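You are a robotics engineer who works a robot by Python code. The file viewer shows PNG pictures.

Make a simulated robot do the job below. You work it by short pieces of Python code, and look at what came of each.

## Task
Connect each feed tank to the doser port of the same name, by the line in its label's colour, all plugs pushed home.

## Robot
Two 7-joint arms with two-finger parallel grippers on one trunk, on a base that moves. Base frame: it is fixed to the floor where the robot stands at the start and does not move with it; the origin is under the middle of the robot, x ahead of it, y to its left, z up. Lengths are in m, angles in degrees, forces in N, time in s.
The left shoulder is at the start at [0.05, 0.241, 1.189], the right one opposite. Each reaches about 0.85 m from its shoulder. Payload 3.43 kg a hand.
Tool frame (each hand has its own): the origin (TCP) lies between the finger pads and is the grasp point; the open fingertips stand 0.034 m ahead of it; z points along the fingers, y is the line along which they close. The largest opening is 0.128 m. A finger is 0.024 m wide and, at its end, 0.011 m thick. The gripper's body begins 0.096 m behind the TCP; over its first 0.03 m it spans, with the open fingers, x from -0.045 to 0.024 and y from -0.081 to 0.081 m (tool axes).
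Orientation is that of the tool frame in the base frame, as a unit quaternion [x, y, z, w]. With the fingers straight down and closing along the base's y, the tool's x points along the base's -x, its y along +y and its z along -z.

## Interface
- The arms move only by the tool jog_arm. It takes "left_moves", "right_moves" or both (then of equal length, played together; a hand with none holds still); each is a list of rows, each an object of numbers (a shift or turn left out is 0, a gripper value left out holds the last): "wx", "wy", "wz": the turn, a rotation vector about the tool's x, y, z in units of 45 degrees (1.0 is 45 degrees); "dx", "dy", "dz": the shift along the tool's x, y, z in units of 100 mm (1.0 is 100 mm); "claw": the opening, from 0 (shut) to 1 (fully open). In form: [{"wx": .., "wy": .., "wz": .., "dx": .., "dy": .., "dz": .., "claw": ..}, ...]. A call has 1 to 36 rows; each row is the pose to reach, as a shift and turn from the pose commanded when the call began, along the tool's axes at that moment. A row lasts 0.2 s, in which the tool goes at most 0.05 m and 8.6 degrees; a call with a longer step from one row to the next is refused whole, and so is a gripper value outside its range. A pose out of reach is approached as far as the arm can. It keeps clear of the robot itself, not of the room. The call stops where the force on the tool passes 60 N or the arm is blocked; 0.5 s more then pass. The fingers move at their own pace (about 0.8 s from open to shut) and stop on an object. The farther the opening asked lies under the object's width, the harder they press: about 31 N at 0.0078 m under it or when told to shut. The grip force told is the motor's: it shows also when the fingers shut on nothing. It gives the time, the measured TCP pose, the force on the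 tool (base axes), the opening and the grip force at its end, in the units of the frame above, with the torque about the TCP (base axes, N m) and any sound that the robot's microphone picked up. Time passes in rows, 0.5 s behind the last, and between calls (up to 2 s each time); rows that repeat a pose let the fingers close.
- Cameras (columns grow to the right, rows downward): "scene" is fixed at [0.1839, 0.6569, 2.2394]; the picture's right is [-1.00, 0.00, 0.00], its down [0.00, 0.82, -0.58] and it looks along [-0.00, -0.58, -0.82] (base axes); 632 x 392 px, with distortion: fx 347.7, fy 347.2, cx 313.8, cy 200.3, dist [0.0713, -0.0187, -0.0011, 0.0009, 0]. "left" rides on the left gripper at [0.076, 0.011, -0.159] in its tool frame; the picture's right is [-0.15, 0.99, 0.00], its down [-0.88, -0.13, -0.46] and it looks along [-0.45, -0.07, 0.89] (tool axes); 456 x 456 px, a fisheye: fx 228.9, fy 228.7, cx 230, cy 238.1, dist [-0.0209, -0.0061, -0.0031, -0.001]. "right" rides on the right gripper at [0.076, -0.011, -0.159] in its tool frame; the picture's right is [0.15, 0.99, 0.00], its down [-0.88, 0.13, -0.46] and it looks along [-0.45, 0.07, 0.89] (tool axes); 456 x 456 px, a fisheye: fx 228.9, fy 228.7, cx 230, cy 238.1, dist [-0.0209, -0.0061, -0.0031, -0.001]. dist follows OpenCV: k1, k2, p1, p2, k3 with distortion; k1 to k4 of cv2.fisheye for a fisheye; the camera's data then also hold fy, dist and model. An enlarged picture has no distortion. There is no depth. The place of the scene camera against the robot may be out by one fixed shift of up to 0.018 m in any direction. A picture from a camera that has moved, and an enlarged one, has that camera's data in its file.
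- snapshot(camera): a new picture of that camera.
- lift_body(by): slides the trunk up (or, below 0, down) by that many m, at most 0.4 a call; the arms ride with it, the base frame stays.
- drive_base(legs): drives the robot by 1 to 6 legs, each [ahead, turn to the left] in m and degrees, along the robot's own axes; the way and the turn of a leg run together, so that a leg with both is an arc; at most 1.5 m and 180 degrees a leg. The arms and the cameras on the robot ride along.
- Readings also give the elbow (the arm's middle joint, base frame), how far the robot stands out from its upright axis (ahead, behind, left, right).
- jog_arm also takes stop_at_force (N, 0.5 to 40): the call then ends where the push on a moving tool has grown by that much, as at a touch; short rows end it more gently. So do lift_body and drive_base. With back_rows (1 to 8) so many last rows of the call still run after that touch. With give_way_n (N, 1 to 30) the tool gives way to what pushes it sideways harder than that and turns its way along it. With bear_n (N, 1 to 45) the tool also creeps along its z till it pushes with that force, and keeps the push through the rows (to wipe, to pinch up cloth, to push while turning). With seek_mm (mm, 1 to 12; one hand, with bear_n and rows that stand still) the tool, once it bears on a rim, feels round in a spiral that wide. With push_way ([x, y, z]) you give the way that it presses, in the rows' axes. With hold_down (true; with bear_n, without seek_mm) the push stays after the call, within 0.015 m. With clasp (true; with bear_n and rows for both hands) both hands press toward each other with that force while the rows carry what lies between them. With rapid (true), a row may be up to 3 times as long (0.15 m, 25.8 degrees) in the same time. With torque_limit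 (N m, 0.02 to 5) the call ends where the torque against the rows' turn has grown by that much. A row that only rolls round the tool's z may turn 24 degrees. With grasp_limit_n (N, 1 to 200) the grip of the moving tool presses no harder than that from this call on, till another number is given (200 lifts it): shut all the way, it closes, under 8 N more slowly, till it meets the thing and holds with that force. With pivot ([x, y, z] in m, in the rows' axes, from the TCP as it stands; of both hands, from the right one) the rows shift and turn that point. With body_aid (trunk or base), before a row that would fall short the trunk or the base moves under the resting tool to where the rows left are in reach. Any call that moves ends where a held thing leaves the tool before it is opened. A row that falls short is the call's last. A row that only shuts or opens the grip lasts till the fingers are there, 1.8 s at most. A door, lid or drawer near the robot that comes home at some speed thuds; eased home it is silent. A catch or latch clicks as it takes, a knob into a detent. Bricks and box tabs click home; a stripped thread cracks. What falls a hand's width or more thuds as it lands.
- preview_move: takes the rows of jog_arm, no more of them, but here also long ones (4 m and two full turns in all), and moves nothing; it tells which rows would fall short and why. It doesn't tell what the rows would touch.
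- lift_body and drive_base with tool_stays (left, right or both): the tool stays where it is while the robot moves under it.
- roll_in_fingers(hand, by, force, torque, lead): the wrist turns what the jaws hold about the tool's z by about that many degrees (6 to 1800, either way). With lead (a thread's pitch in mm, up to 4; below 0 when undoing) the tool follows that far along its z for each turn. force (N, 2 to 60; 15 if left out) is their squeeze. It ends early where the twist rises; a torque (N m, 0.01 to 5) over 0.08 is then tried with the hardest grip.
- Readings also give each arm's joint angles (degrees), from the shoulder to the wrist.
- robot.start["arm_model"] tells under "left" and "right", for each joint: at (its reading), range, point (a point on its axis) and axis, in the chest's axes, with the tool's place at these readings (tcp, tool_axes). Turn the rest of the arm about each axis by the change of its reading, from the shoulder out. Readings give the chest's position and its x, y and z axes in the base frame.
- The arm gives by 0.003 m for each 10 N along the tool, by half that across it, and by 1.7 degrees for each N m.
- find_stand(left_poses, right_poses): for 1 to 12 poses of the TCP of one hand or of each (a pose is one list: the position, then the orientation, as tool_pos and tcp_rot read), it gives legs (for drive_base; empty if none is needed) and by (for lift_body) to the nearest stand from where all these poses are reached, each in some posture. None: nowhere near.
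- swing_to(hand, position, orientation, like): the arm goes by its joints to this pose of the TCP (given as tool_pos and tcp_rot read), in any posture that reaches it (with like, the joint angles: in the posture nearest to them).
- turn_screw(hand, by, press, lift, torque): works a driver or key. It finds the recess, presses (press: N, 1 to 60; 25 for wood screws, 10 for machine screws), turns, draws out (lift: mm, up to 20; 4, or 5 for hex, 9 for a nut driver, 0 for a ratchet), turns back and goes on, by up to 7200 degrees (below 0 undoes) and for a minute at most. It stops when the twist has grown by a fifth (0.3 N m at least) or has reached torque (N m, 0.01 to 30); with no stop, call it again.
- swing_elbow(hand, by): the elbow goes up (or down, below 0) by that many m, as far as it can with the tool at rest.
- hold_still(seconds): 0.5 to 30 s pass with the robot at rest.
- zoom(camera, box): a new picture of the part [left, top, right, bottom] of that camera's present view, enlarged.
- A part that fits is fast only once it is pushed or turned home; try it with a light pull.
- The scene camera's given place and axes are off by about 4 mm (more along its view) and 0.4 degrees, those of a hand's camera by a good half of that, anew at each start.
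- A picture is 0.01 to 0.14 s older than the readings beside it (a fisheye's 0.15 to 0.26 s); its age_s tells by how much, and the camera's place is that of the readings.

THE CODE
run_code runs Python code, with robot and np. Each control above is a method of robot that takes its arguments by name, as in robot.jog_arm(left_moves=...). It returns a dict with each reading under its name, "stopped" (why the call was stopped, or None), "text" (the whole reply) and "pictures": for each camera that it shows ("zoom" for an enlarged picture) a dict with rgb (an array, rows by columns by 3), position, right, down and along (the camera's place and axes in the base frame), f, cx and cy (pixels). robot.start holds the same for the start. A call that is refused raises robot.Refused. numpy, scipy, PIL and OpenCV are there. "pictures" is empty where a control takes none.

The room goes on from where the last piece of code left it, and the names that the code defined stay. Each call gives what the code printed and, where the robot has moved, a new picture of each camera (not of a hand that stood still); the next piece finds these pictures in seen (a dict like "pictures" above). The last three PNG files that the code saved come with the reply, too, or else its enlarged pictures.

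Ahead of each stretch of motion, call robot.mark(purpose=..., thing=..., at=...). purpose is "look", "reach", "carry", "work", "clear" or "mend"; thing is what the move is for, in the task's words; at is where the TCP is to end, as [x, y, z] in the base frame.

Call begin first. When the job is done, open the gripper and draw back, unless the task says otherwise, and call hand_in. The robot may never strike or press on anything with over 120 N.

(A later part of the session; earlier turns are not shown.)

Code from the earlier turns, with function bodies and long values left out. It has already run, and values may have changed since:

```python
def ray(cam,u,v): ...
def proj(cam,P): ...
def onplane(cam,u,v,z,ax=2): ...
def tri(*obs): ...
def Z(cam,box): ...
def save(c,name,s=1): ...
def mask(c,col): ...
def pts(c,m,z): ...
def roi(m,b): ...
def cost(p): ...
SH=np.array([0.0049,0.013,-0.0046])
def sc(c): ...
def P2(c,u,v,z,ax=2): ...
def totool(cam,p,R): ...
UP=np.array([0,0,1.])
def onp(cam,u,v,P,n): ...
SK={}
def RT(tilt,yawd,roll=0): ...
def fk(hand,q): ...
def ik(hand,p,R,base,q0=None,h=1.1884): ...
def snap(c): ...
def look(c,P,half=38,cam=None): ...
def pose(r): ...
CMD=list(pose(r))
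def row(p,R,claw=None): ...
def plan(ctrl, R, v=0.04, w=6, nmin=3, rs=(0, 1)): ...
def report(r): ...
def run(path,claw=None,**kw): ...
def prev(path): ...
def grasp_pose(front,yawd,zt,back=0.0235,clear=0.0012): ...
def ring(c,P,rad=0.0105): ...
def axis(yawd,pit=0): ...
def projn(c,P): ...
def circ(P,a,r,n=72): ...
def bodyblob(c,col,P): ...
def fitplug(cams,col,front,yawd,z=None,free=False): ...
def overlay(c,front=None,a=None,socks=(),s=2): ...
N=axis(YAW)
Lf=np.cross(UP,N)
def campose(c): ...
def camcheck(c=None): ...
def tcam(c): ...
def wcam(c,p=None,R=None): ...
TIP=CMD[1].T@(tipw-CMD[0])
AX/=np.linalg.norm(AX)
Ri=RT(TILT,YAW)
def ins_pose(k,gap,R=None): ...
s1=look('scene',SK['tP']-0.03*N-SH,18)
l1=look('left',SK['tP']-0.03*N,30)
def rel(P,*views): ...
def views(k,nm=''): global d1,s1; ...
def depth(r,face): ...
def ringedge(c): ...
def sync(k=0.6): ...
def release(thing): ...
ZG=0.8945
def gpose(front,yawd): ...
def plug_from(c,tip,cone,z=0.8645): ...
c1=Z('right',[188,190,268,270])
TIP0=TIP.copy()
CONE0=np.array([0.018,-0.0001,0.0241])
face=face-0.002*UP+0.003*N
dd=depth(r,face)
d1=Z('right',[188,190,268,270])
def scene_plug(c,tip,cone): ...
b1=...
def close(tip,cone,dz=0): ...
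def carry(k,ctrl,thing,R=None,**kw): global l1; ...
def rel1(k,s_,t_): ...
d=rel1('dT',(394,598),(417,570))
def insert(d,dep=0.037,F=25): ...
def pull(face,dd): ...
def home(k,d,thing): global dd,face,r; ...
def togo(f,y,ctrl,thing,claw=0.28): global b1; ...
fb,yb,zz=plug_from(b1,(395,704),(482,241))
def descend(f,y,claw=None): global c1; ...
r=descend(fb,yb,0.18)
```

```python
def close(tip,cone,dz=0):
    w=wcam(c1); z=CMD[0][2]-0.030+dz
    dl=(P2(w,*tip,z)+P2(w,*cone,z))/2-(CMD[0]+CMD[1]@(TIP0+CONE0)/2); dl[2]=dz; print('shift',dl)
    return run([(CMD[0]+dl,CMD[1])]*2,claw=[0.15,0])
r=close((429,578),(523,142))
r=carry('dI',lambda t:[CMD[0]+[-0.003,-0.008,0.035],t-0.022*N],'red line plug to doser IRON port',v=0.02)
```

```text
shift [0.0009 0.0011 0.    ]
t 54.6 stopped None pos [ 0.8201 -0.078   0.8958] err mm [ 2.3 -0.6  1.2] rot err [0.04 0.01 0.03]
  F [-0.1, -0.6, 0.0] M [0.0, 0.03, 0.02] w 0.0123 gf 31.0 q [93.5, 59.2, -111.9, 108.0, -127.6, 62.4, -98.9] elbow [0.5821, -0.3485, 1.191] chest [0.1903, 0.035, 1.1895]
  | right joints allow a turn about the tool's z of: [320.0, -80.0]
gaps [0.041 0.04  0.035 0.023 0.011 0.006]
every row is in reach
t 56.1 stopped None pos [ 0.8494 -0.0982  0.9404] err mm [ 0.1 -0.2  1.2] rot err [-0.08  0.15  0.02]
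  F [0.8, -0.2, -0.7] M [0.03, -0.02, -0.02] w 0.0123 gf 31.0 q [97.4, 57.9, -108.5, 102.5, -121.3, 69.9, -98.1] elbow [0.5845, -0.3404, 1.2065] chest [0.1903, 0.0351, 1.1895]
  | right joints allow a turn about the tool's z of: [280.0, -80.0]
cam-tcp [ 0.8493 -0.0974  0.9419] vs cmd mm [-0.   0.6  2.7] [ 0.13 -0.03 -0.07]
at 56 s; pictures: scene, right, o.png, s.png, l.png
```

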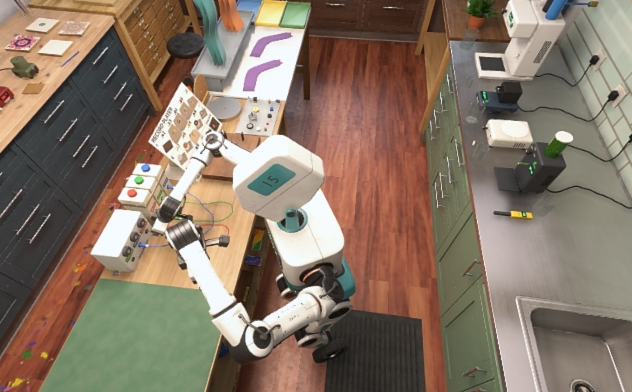

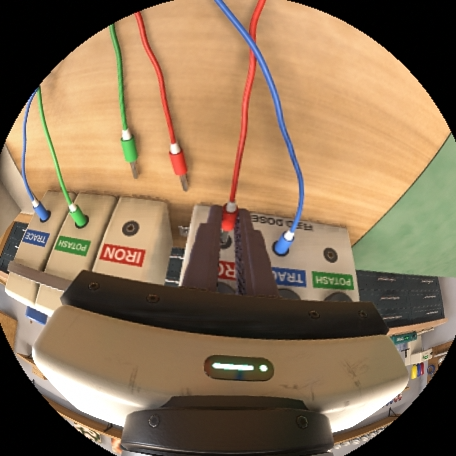

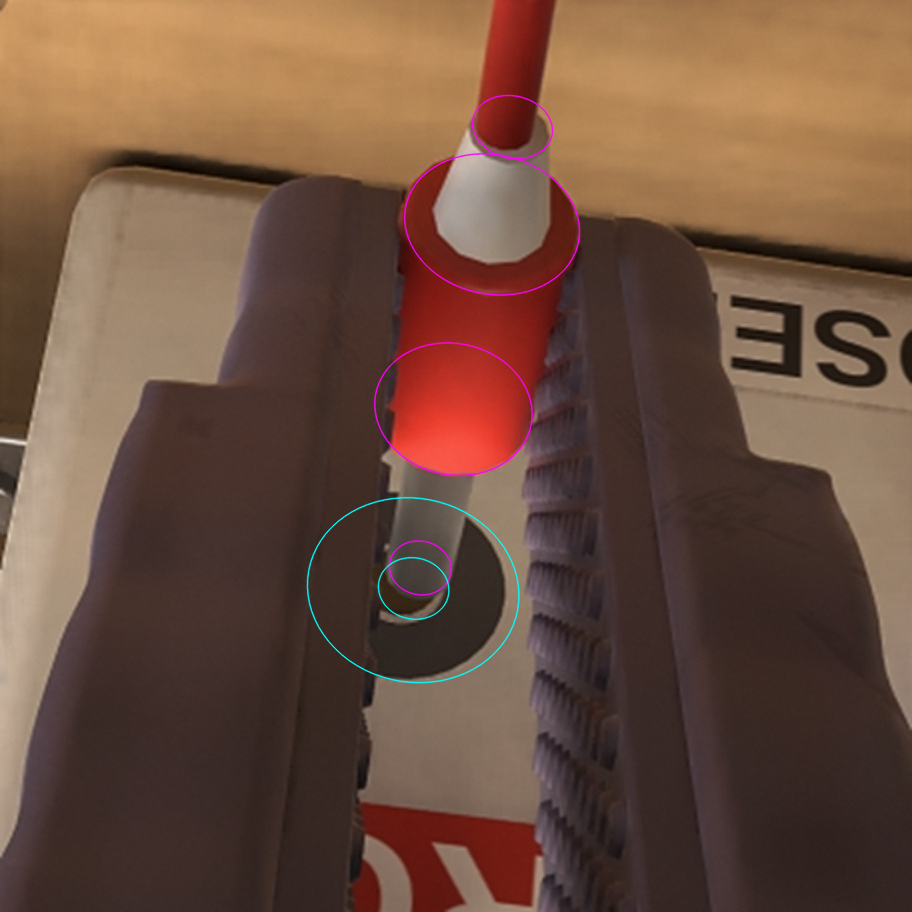

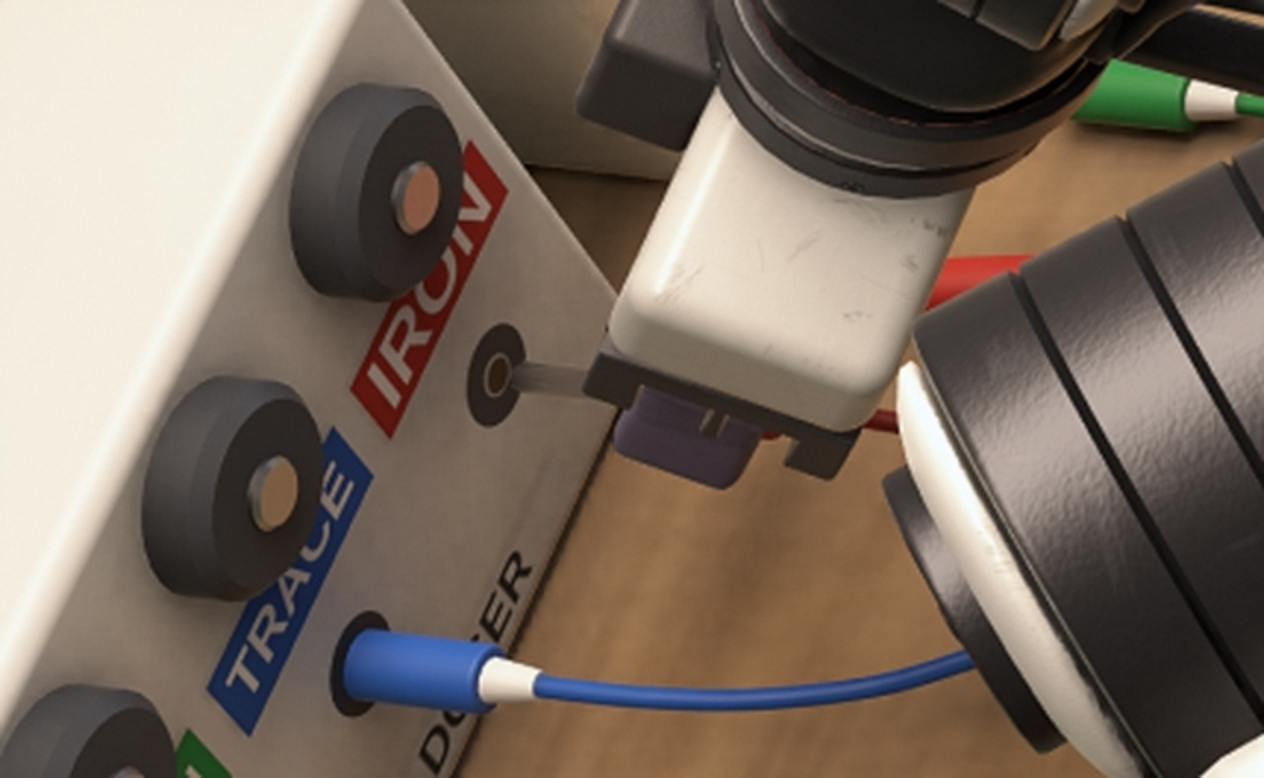

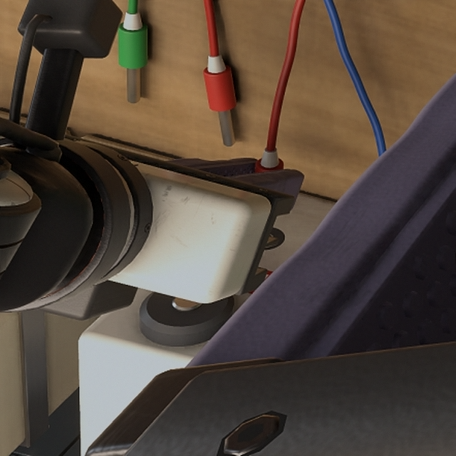

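```python
rel(SK['dI'],(wcam(d1),(401,584),(420,567),2),(sc(s1),(497,375),(514,377),2))
d=rel1('dI',(401,584),(420,567))
def pull(face,dd):
    s0=(CMD[0]-face)@N; s1_=dd-0.0035
    r=run([(face+s*N-0.0008*UP,CMD[1]) for s in ((s0+s1_)/2,s1_,s1_)]); depth(r,face); return r
home('dI',d,'red line plug into doser IRON port')
```

```text
socket - tip (N,L,U) mm [ 4.67 -1.3  -0.67] res px [ 0.9 -0.7 -0.7 -2.2]
rel1 mm [ 6.08 -1.38 -1.38]
t 59.2 stopped None pos [ 0.8835 -0.1029  0.9397] err mm [-8.4  1.8  0.7] rot err [0.2  1.26 0.09]
  F [-20.4, 1.9, 2.0] M [0.1, 0.39, -0.09] w 0.0123 gf 31.1 q [96.2, 54.9, -107.4, 92.3, -117.1, 66.7, -105.3] elbow [0.5923, -0.3259, 1.2022] chest [0.1884, 0.0359, 1.1882]
  | right joints allow a turn about the tool's z of: [290.0, -70.0]
  | heard: snap
depth mm 29.1
t 60.0 stopped None pos [ 0.8837 -0.1029  0.9379] err mm [ 3.1  0.3 -0.3] rot err [ 0.04 -0.04 -0.05]
  F [2.9, -0.1, -0.8] M [-0.01, 0.0, 0.02] w 0.0123 gf 30.9 q [96.1, 55.7, -107.5, 94.3, -119.3, 66.7, -103.4] elbow [0.593, -0.3295, 1.2036] chest [0.1915, 0.0345, 1.1894]
  | right joints allow a turn about the tool's z of: [290.0, -70.0]
depth mm 28.5
body edge 237 ring edge 257 band 20
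at 60 s; pictures: scene, right, o.png, s.png, l.png
```

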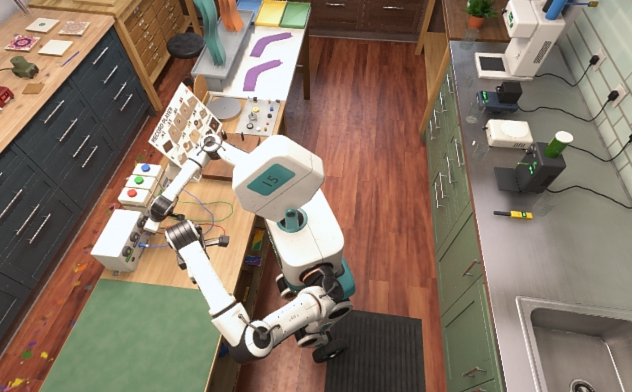

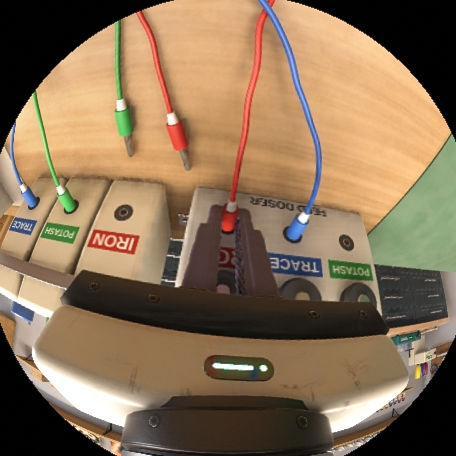

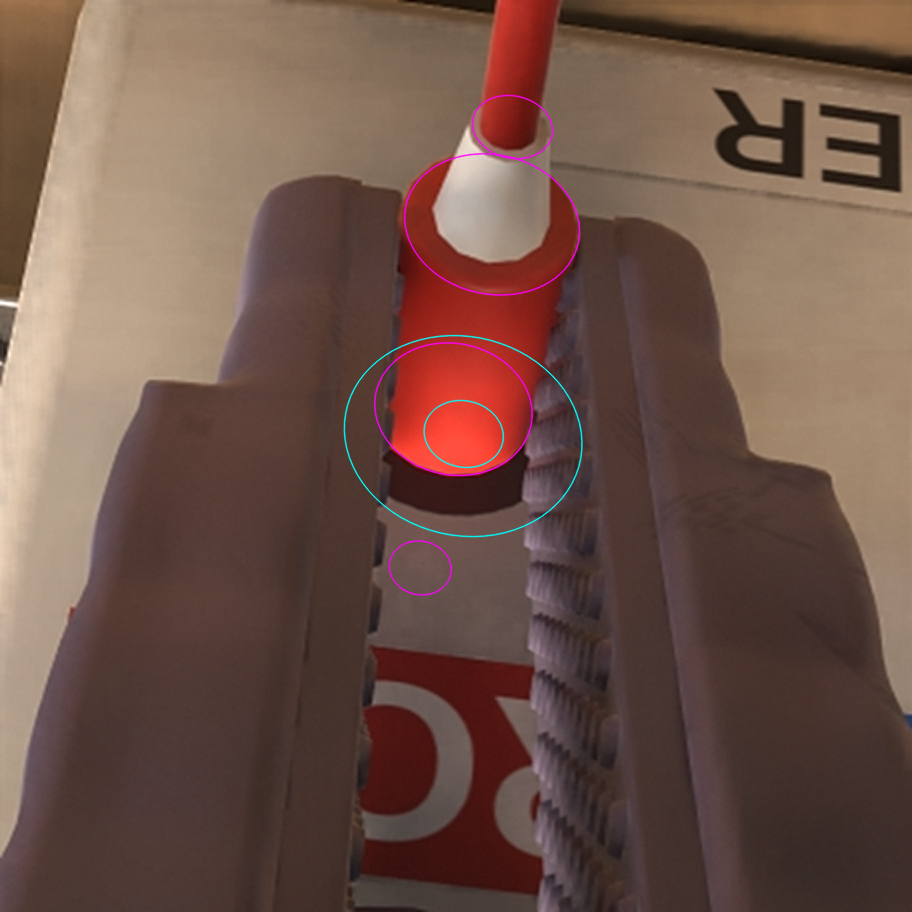

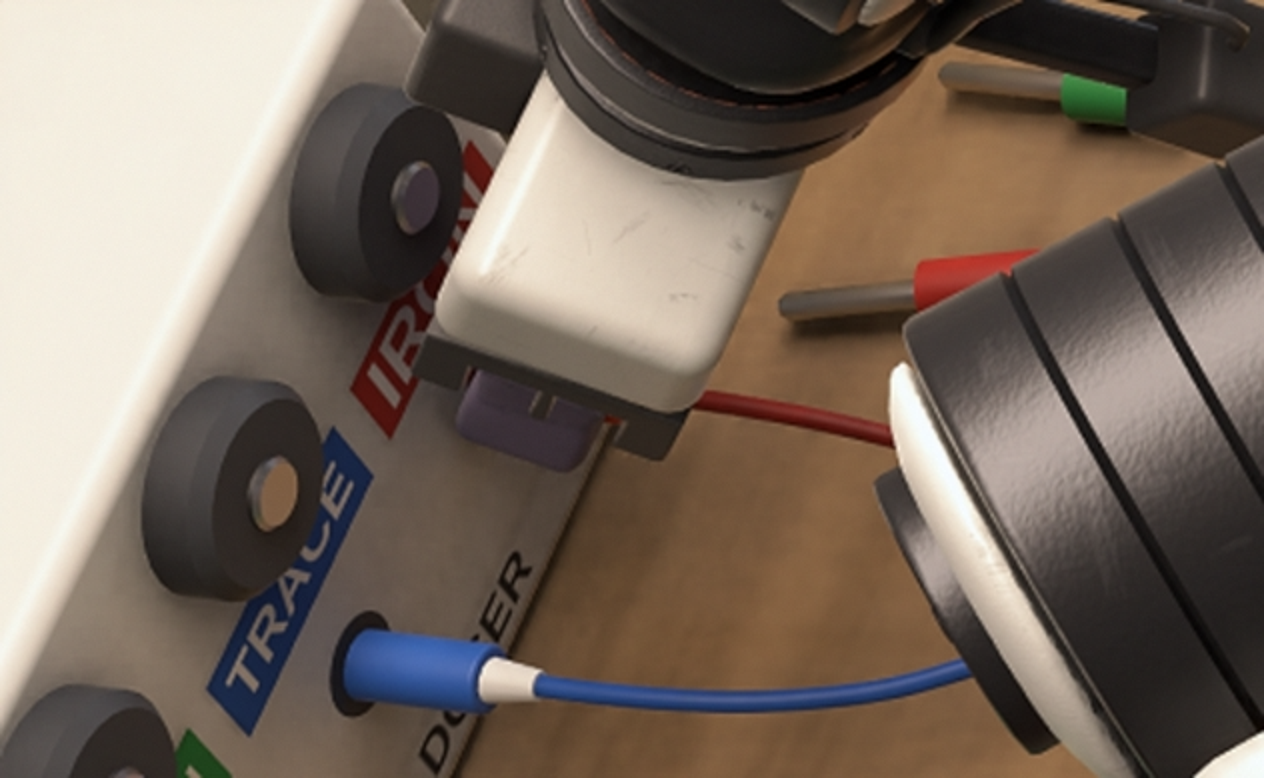

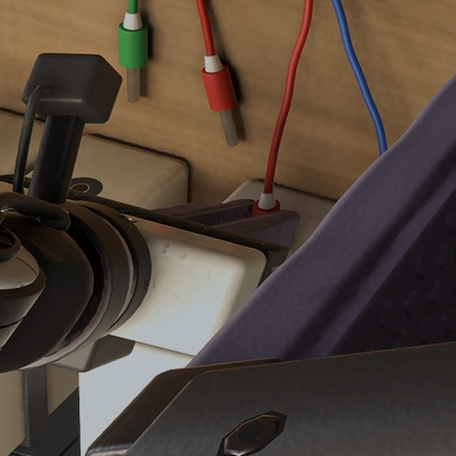

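```python
cr=snap('right'); a=onplane(cr,130,154.5,0.8645); b=onplane(cr,121,101,0.8645); yb=np.degrees(np.arctan2(*(a-b)[[1,0]])); fb=(a+b)/2+0.0042*axis(yb); print(a,b,fb,yb)
release('red line plug in doser IRON port')
r=togo(fb,yb,lambda p:[p+[0.005,0.01,0.05]],'other green line plug',claw=0.24)
save(Z('scene',[135,175,245,275]),'s.png',2)
```

```text
[ 0.8636 -0.2074  0.8645] [ 0.8024 -0.1985  0.8645] [ 0.8372 -0.2036  0.8645] -8.31300853536128
t 61.5 stopped None pos [ 0.8628 -0.102   0.9648] err mm [ 2.1 -1.3 -1.4] rot err [ 0.22 -0.16  0.13]
  F [0.5, 0.6, -0.1] M [0.04, 0.02, 0.0] w 0.0363 gf 0.0 q [99.1, 58.0, -106.3, 100.4, -118.5, 71.5, -102.1] elbow [0.5849, -0.3399, 1.213] chest [0.191, 0.0346, 1.1894]
  | right joints allow a turn about the tool's z of: [280.0, -70.0]
every row is in reach
t 63.0 stopped None pos [ 0.7997 -0.198   0.9241] err mm [ 1.9 -0.2 -0.4] rot err [0.18 0.21 0.24]
  F [-0.2, 0.4, 0.1] M [0.01, -0.01, 0.03] w 0.0306 gf 0.0 q [97.6, 78.7, -111.1, 116.0, -126.6, 66.9, -102.7] elbow [0.509, -0.4205, 1.1938] chest [0.1911, 0.0346, 1.1895]
  | right joints allow a turn about the tool's z of: [270.0, -70.0]
cam-tcp [ 0.8    -0.1975  0.9243] vs cmd mm [ 2.3  0.3 -0.2] [ 0.21 -0.04  0.19]
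at 63 s; pictures: scene, right, o.png, s.png
```

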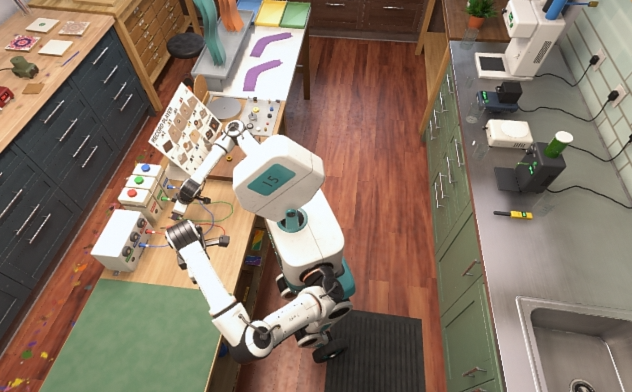

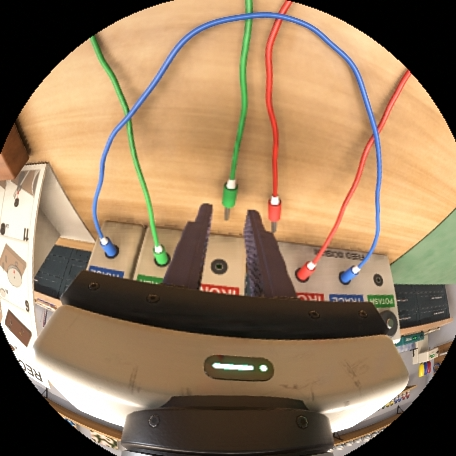

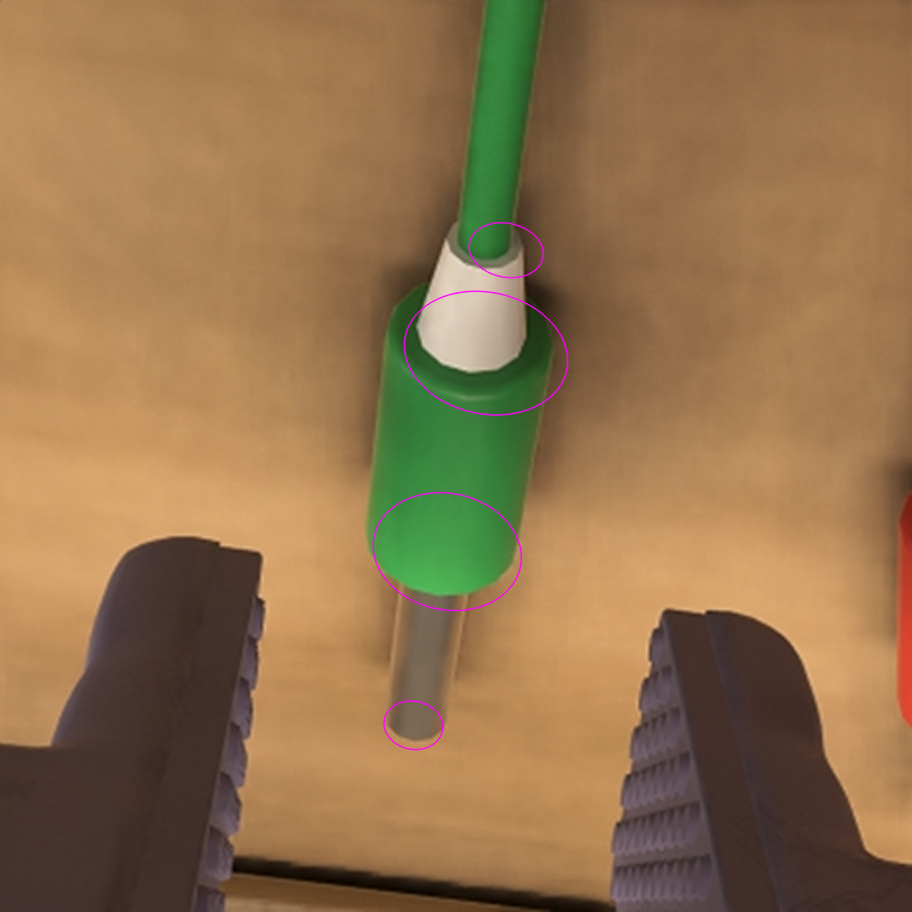

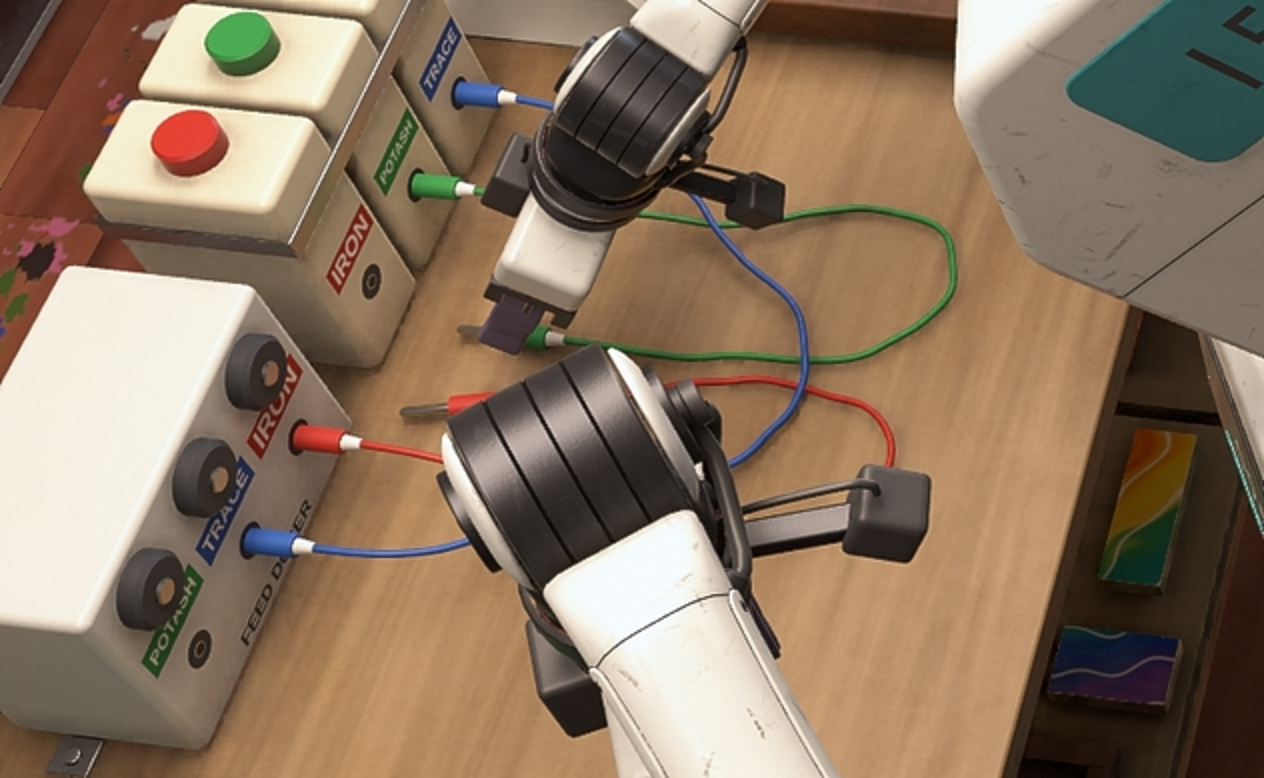

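```python
fb,yb,zz=plug_from(b1,(415,716),(485,244))
r=descend(fb+0.0004*Lf,yb)
```

```text
tip [ 0.8634 -0.2074  0.8645] len 0.0647 yaw -6.8 z by size 0.8651
t 65.2 stopped stopped in row 6 (right hand): the force on the tool changed by as much as was asked; the commanded pose now lies on the row's line, as far along as the tool got pos [ 0.8022 -0.2005  0.8963] err mm [0. 0. 0.] rot err [ 0.14  0.13 -0.36]
  F [-0.3, 0.2, 0.7] M [-0.01, -0.01, 0.0] w 0.0306 gf 0.1 q [93.9, 77.8, -112.4, 113.9, -129.7, 62.5, -101.6] elbow [0.5123, -0.4183, 1.1869] chest [0.191, 0.0346, 1.1895]
  | right joints allow a turn about the tool's z of: [270.0, -70.0]
  | stopped in row 6 (right hand): the force on the tool changed by as much as was asked; the commanded pose now lies on the row's line, as far along as the tool got
cam-tcp [ 0.8023 -0.2008  0.8955] vs cmd mm [ 0.5 -0.5 -0.8] [ 0.11  0.26 -0.35]
at 65 s; pictures: scene, right, o.png
```

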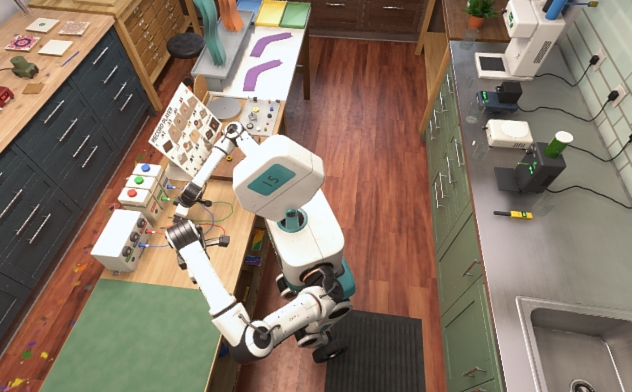

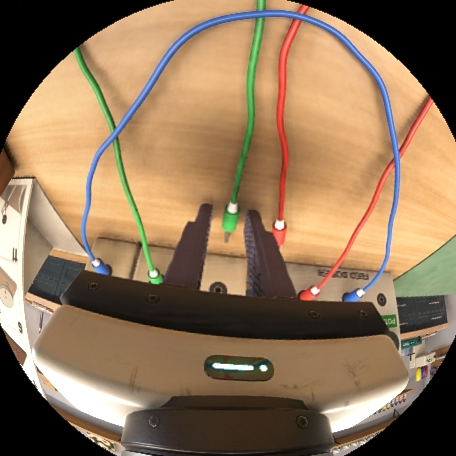

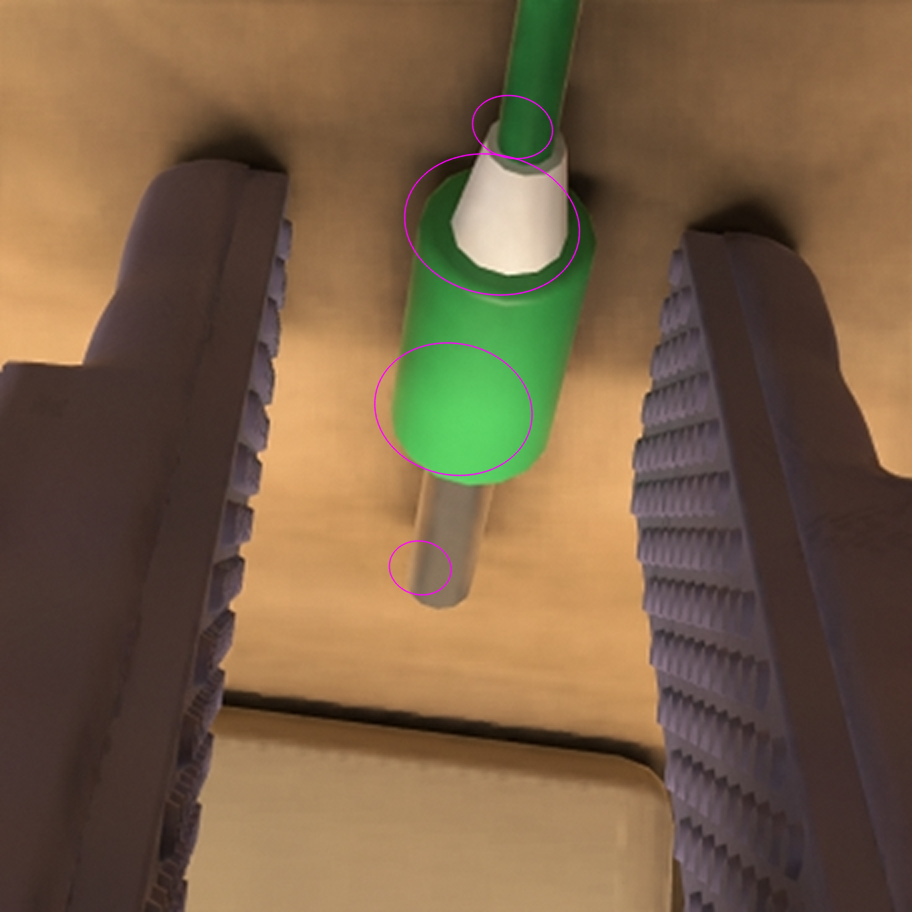

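```python
r=close((440,582),(527,146))
SK['dP']=SK['dP']-0.0004*Lf
ctrl=lambda t:[CMD[0]+[0,0,0.09],[0.80,-0.08,0.975],t-0.055*N+0.055*UP,t-0.04*N]
t_=ins_pose('dP',0.006); print(np.array([p+Q@TIP for p,Q in plan(ctrl(t_)+[t_],Ri,v=0.03)]))
r=carry('dP',ctrl,'green line plug to doser POTASH port',v=0.03)
```

```text
shift [0.0016 0.0016 0.    ]
t 66.0 stopped None pos [ 0.8029 -0.1994  0.8949] err mm [-0.7 -0.6 -1.2] rot err [ 0.09  0.05 -0.21]
  F [0.7, 0.1, -0.5] M [0.0, 0.03, 0.0] w 0.0124 gf 31.3 q [93.9, 77.5, -112.4, 113.5, -129.5, 62.4, -101.7] elbow [0.5129, -0.4183, 1.1853] chest [0.191, 0.0346, 1.1895]
  | right joints allow a turn about the tool's z of: [280.0, -70.0]
[[ 0.8655 -0.2063  0.8694]
 [ 0.8655 -0.2052  0.8792]
 [ 0.8654 -0.2005  0.8937]
 [ 0.8653 -0.189   0.9098]
 [ 0.8653 -0.1699  0.9234]
 [ 0.8657 -0.1456  0.9332]
 [ 0.8667 -0.1183  0.9395]
 [ 0.8684 -0.0896  0.943 ]
 [ 0.871  -0.0608  0.9438]
 [ 0.8749 -0.0331  0.9421]
 [ 0.8805 -0.0079  0.9374]
 [ 0.889   0.0123  0.9292]
 [ 0.9014  0.0236  0.9189]
 [ 0.9146  0.0257  0.9118]
 [ 0.9241  0.0249  0.9096]
 [ 0.9276  0.0245  0.9094]]
gaps [0.039 0.039 0.04  0.041 0.043 0.046 0.049 0.05  0.051 0.051 0.049 0.043
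 0.032 0.019 0.009 0.006]
every row is in reach
t 69.6 stopped None pos [0.8656 0.0326 0.9399] err mm [-0.1  0.2  0.3] rot err [0.22 0.13 0.22]
  F [-0.1, -0.7, 0.1] M [-0.01, -0.02, 0.0] w 0.0124 gf 30.6 q [93.7, 35.0, -104.2, 85.7, -118.4, 73.8, -93.5] elbow [0.6306, -0.2262, 1.1988] chest [0.1906, 0.0357, 1.1876]
  | right joints allow a turn about the tool's z of: [290.0, -80.0]
cam-tcp [0.8677 0.0336 0.9401] vs cmd mm [2.  1.3 0.5] [0.14 0.2  0.08]
at 70 s; pictures: scene, right, o.png, s.png, l.png
```

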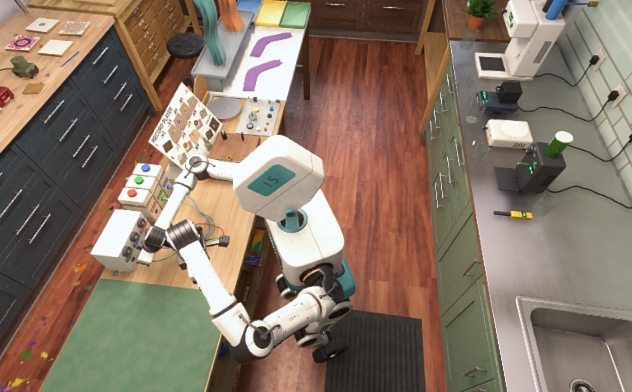

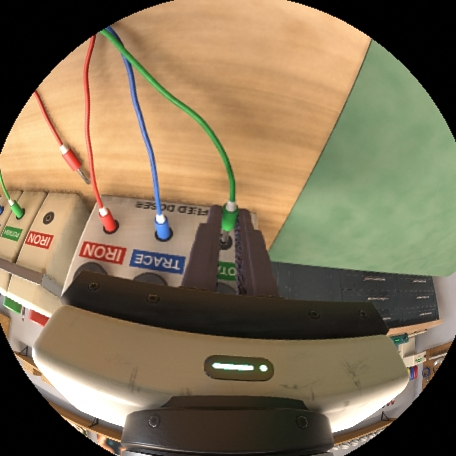

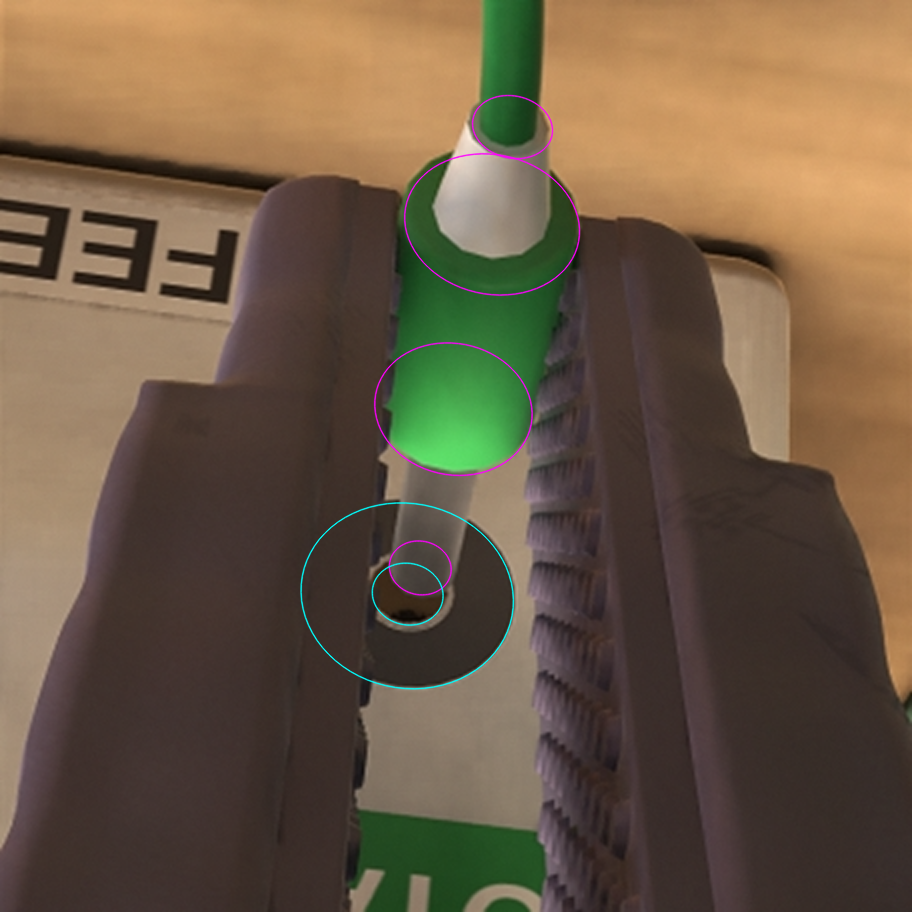

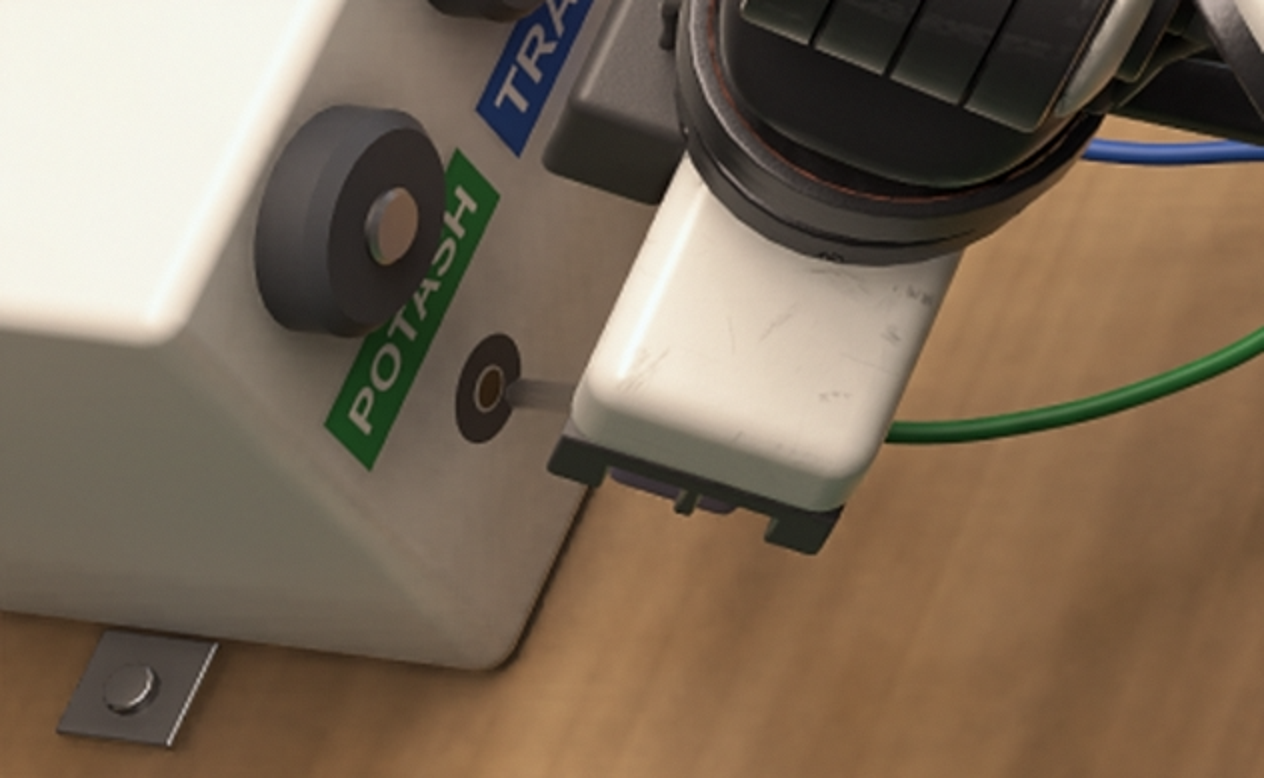

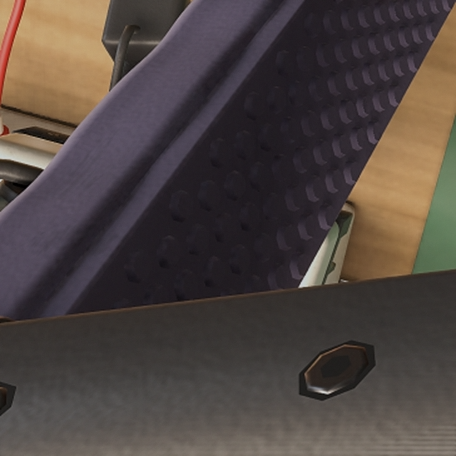

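```python
rel(SK['dP'],(wcam(d1),(410,592),(423,565),2),(sc(s1),(489,388),(508,394),2))
d=rel1('dP',(410,592),(423,565))
home('dP',d,'green line plug into doser POTASH port')
lr=look('right',np.array([0.845,-0.15,0.8645]),40); save(lr,'l.png',2)
```

```text
socket - tip (N,L,U) mm [ 3.81 -0.73  0.96] res px [ 0.4 -0.3 -0.2 -1. ]
rel1 mm [ 6.02 -0.67 -0.32]
t 72.7 stopped None pos [0.9005 0.0275 0.9387] err mm [-8.4  0.7 -0.8] rot err [ 0.04  0.87 -0.26]
  F [-18.2, 0.1, 0.7] M [0.04, 0.24, -0.05] w 0.0124 gf 31.3 q [92.6, 32.7, -103.4, 75.6, -115.7, 70.7, -100.8] elbow [0.6326, -0.211, 1.1962] chest [0.1878, 0.0365, 1.1879]
  | right joints allow a turn about the tool's z of: [300.0, -70.0]
  | heard: snap
depth mm 28.5
t 73.4 stopped None pos [0.9005 0.0281 0.9361] err mm [ 3.6 -0.2 -2.6] rot err [ 0.27 -0.23 -0.06]
  F [3.0, 2.5, -1.3] M [0.11, -0.02, 0.16] w 0.0124 gf 30.9 q [92.7, 33.5, -103.7, 77.8, -117.5, 70.7, -98.8] elbow [0.6348, -0.2155, 1.1984] chest [0.1917, 0.0358, 1.1886]
  | right joints allow a turn about the tool's z of: [300.0, -80.0]
depth mm 28.5
body edge 235 ring edge 257 band 22
at 73 s; pictures: scene, right, o.png, s.png, l.png
```

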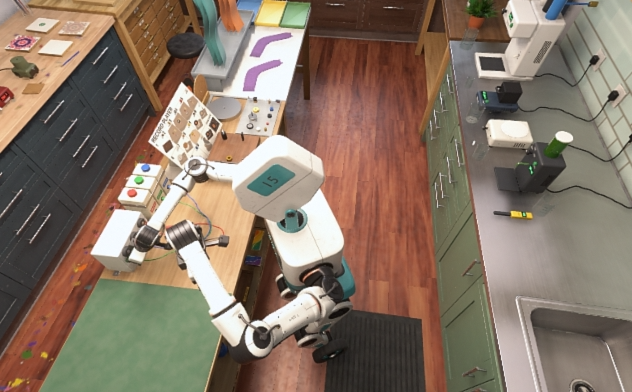

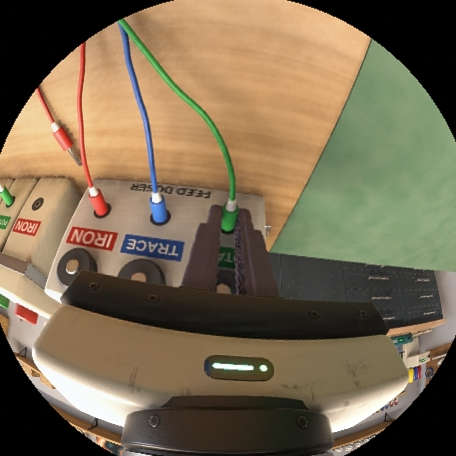

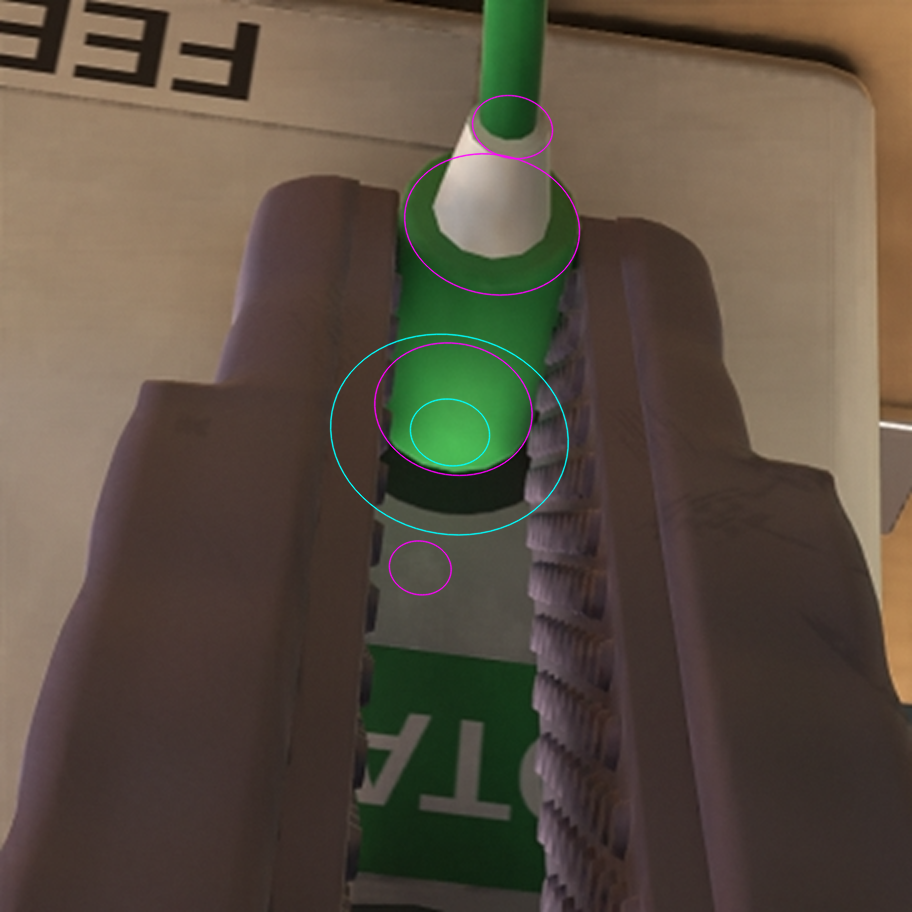

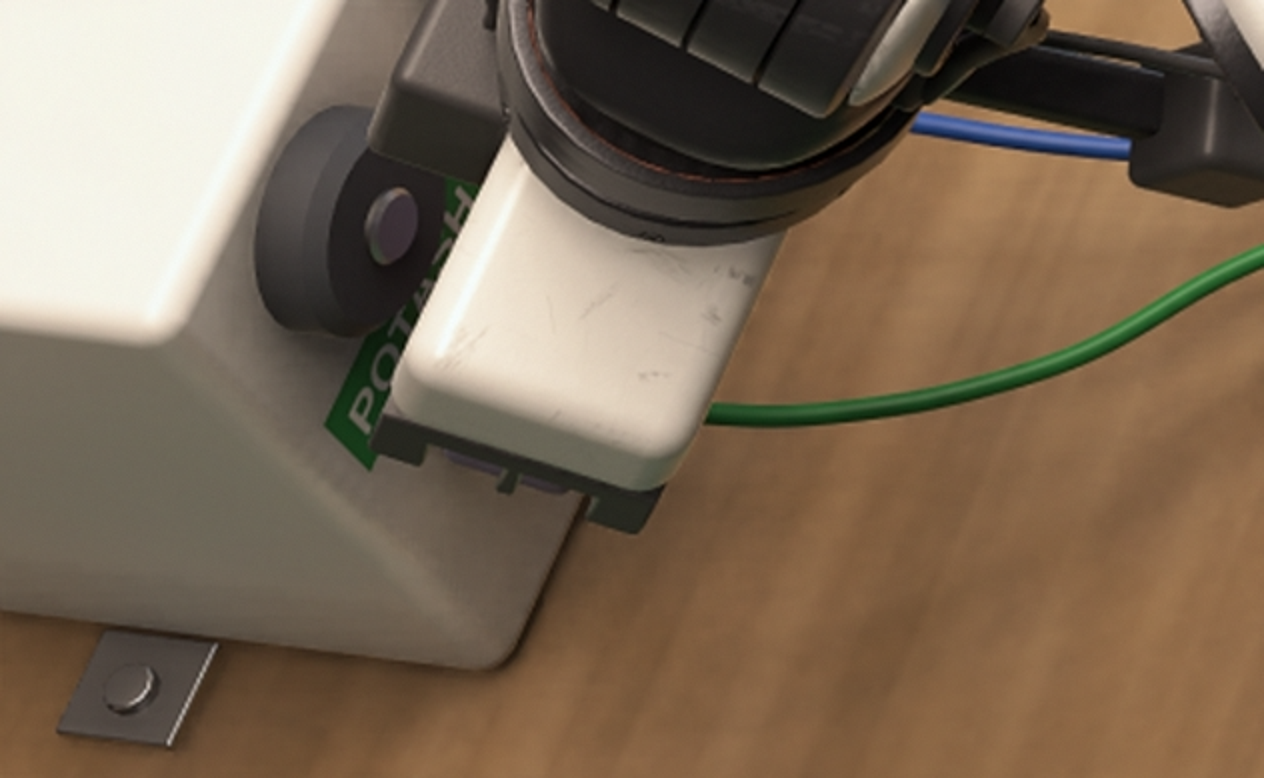

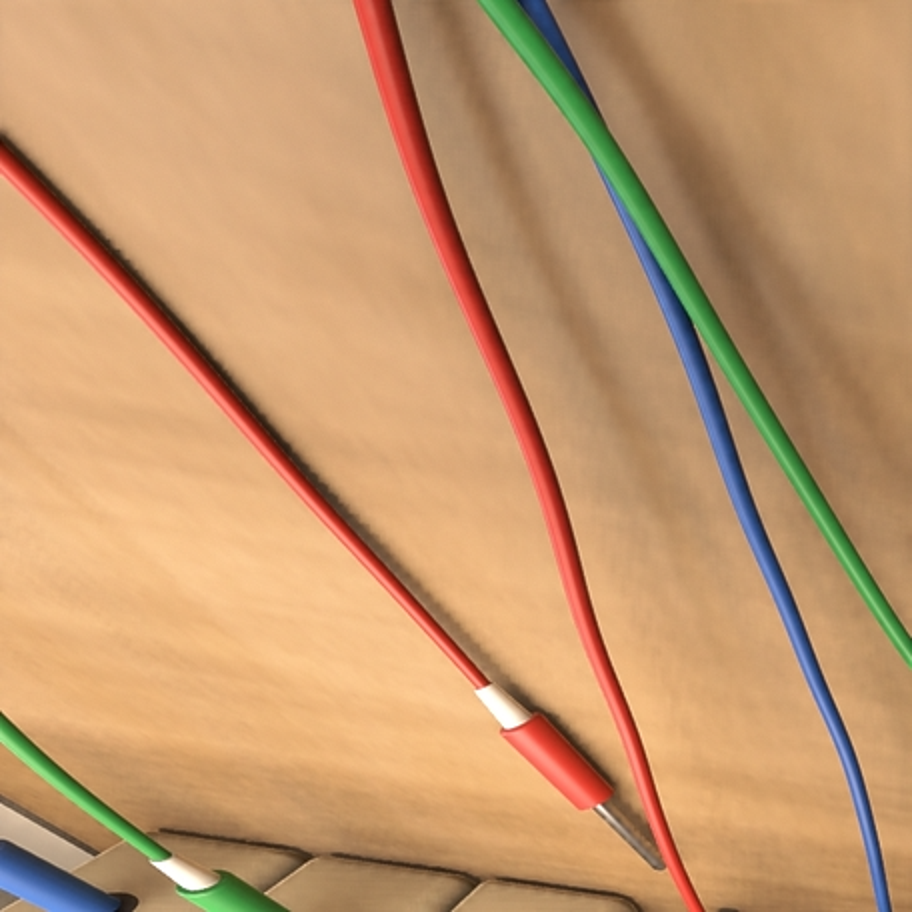

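```python
a=P2(lr,660,865,0.8645); b=P2(lr,485,690,0.8645); yb=np.degrees(np.arctan2(*(a-b)[[1,0]])); fb=(a+b)/2+0.0042*axis(yb); print(a,b,fb,yb)
release('green line plug in doser POTASH port')
r=togo(fb,yb,lambda p:[CMD[0]+[-0.035,-0.02,0.015],p+[0.0,0.0,0.06]],'other red line plug',claw=0.22)
save(look('scene',SK['dT']-0.03*N-SH,22),'s.png',2)
```

```text
[ 0.886  -0.1484  0.8645] [ 0.8231 -0.1593  0.8645] [ 0.8587 -0.1532  0.8645] 9.778824499710723
t 75.4 stopped None pos [0.8775 0.0302 0.9667] err mm [ 0.4 -0.6 -0. ] rot err [-0.05  0.15 -0.51]
  F [-0.6, 0.0, -0.5] M [0.0, 0.01, 0.0] w 0.0356 gf 0.1 q [95.9, 34.9, -102.8, 83.8, -116.2, 75.6, -96.5] elbow [0.632, -0.2255, 1.2119] chest [0.1905, 0.0361, 1.1868]
  | right joints allow a turn about the tool's z of: [300.0, -80.0]
every row is in reach
t 77.8 stopped None pos [ 0.819  -0.1607  0.9247] err mm [-0.5 -0.8  0.2] rot err [-0.07 -0.04 -0.37]
  F [0.5, 0.3, 0.2] M [0.0, -0.04, 0.03] w 0.0288 gf 0.1 q [93.8, 76.8, -106.4, 111.6, -121.2, 58.0, -122.3] elbow [0.5166, -0.4147, 1.1895] chest [0.1904, 0.0361, 1.1869]
  | right joints allow a turn about the tool's z of: [290.0, -50.0]
cam-tcp [ 0.8191 -0.1608  0.9234] vs cmd mm [-0.4 -0.9 -1.1] [-0.13  0.05 -0.44]
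at 78 s; pictures: scene, right, o.png, s.png
```

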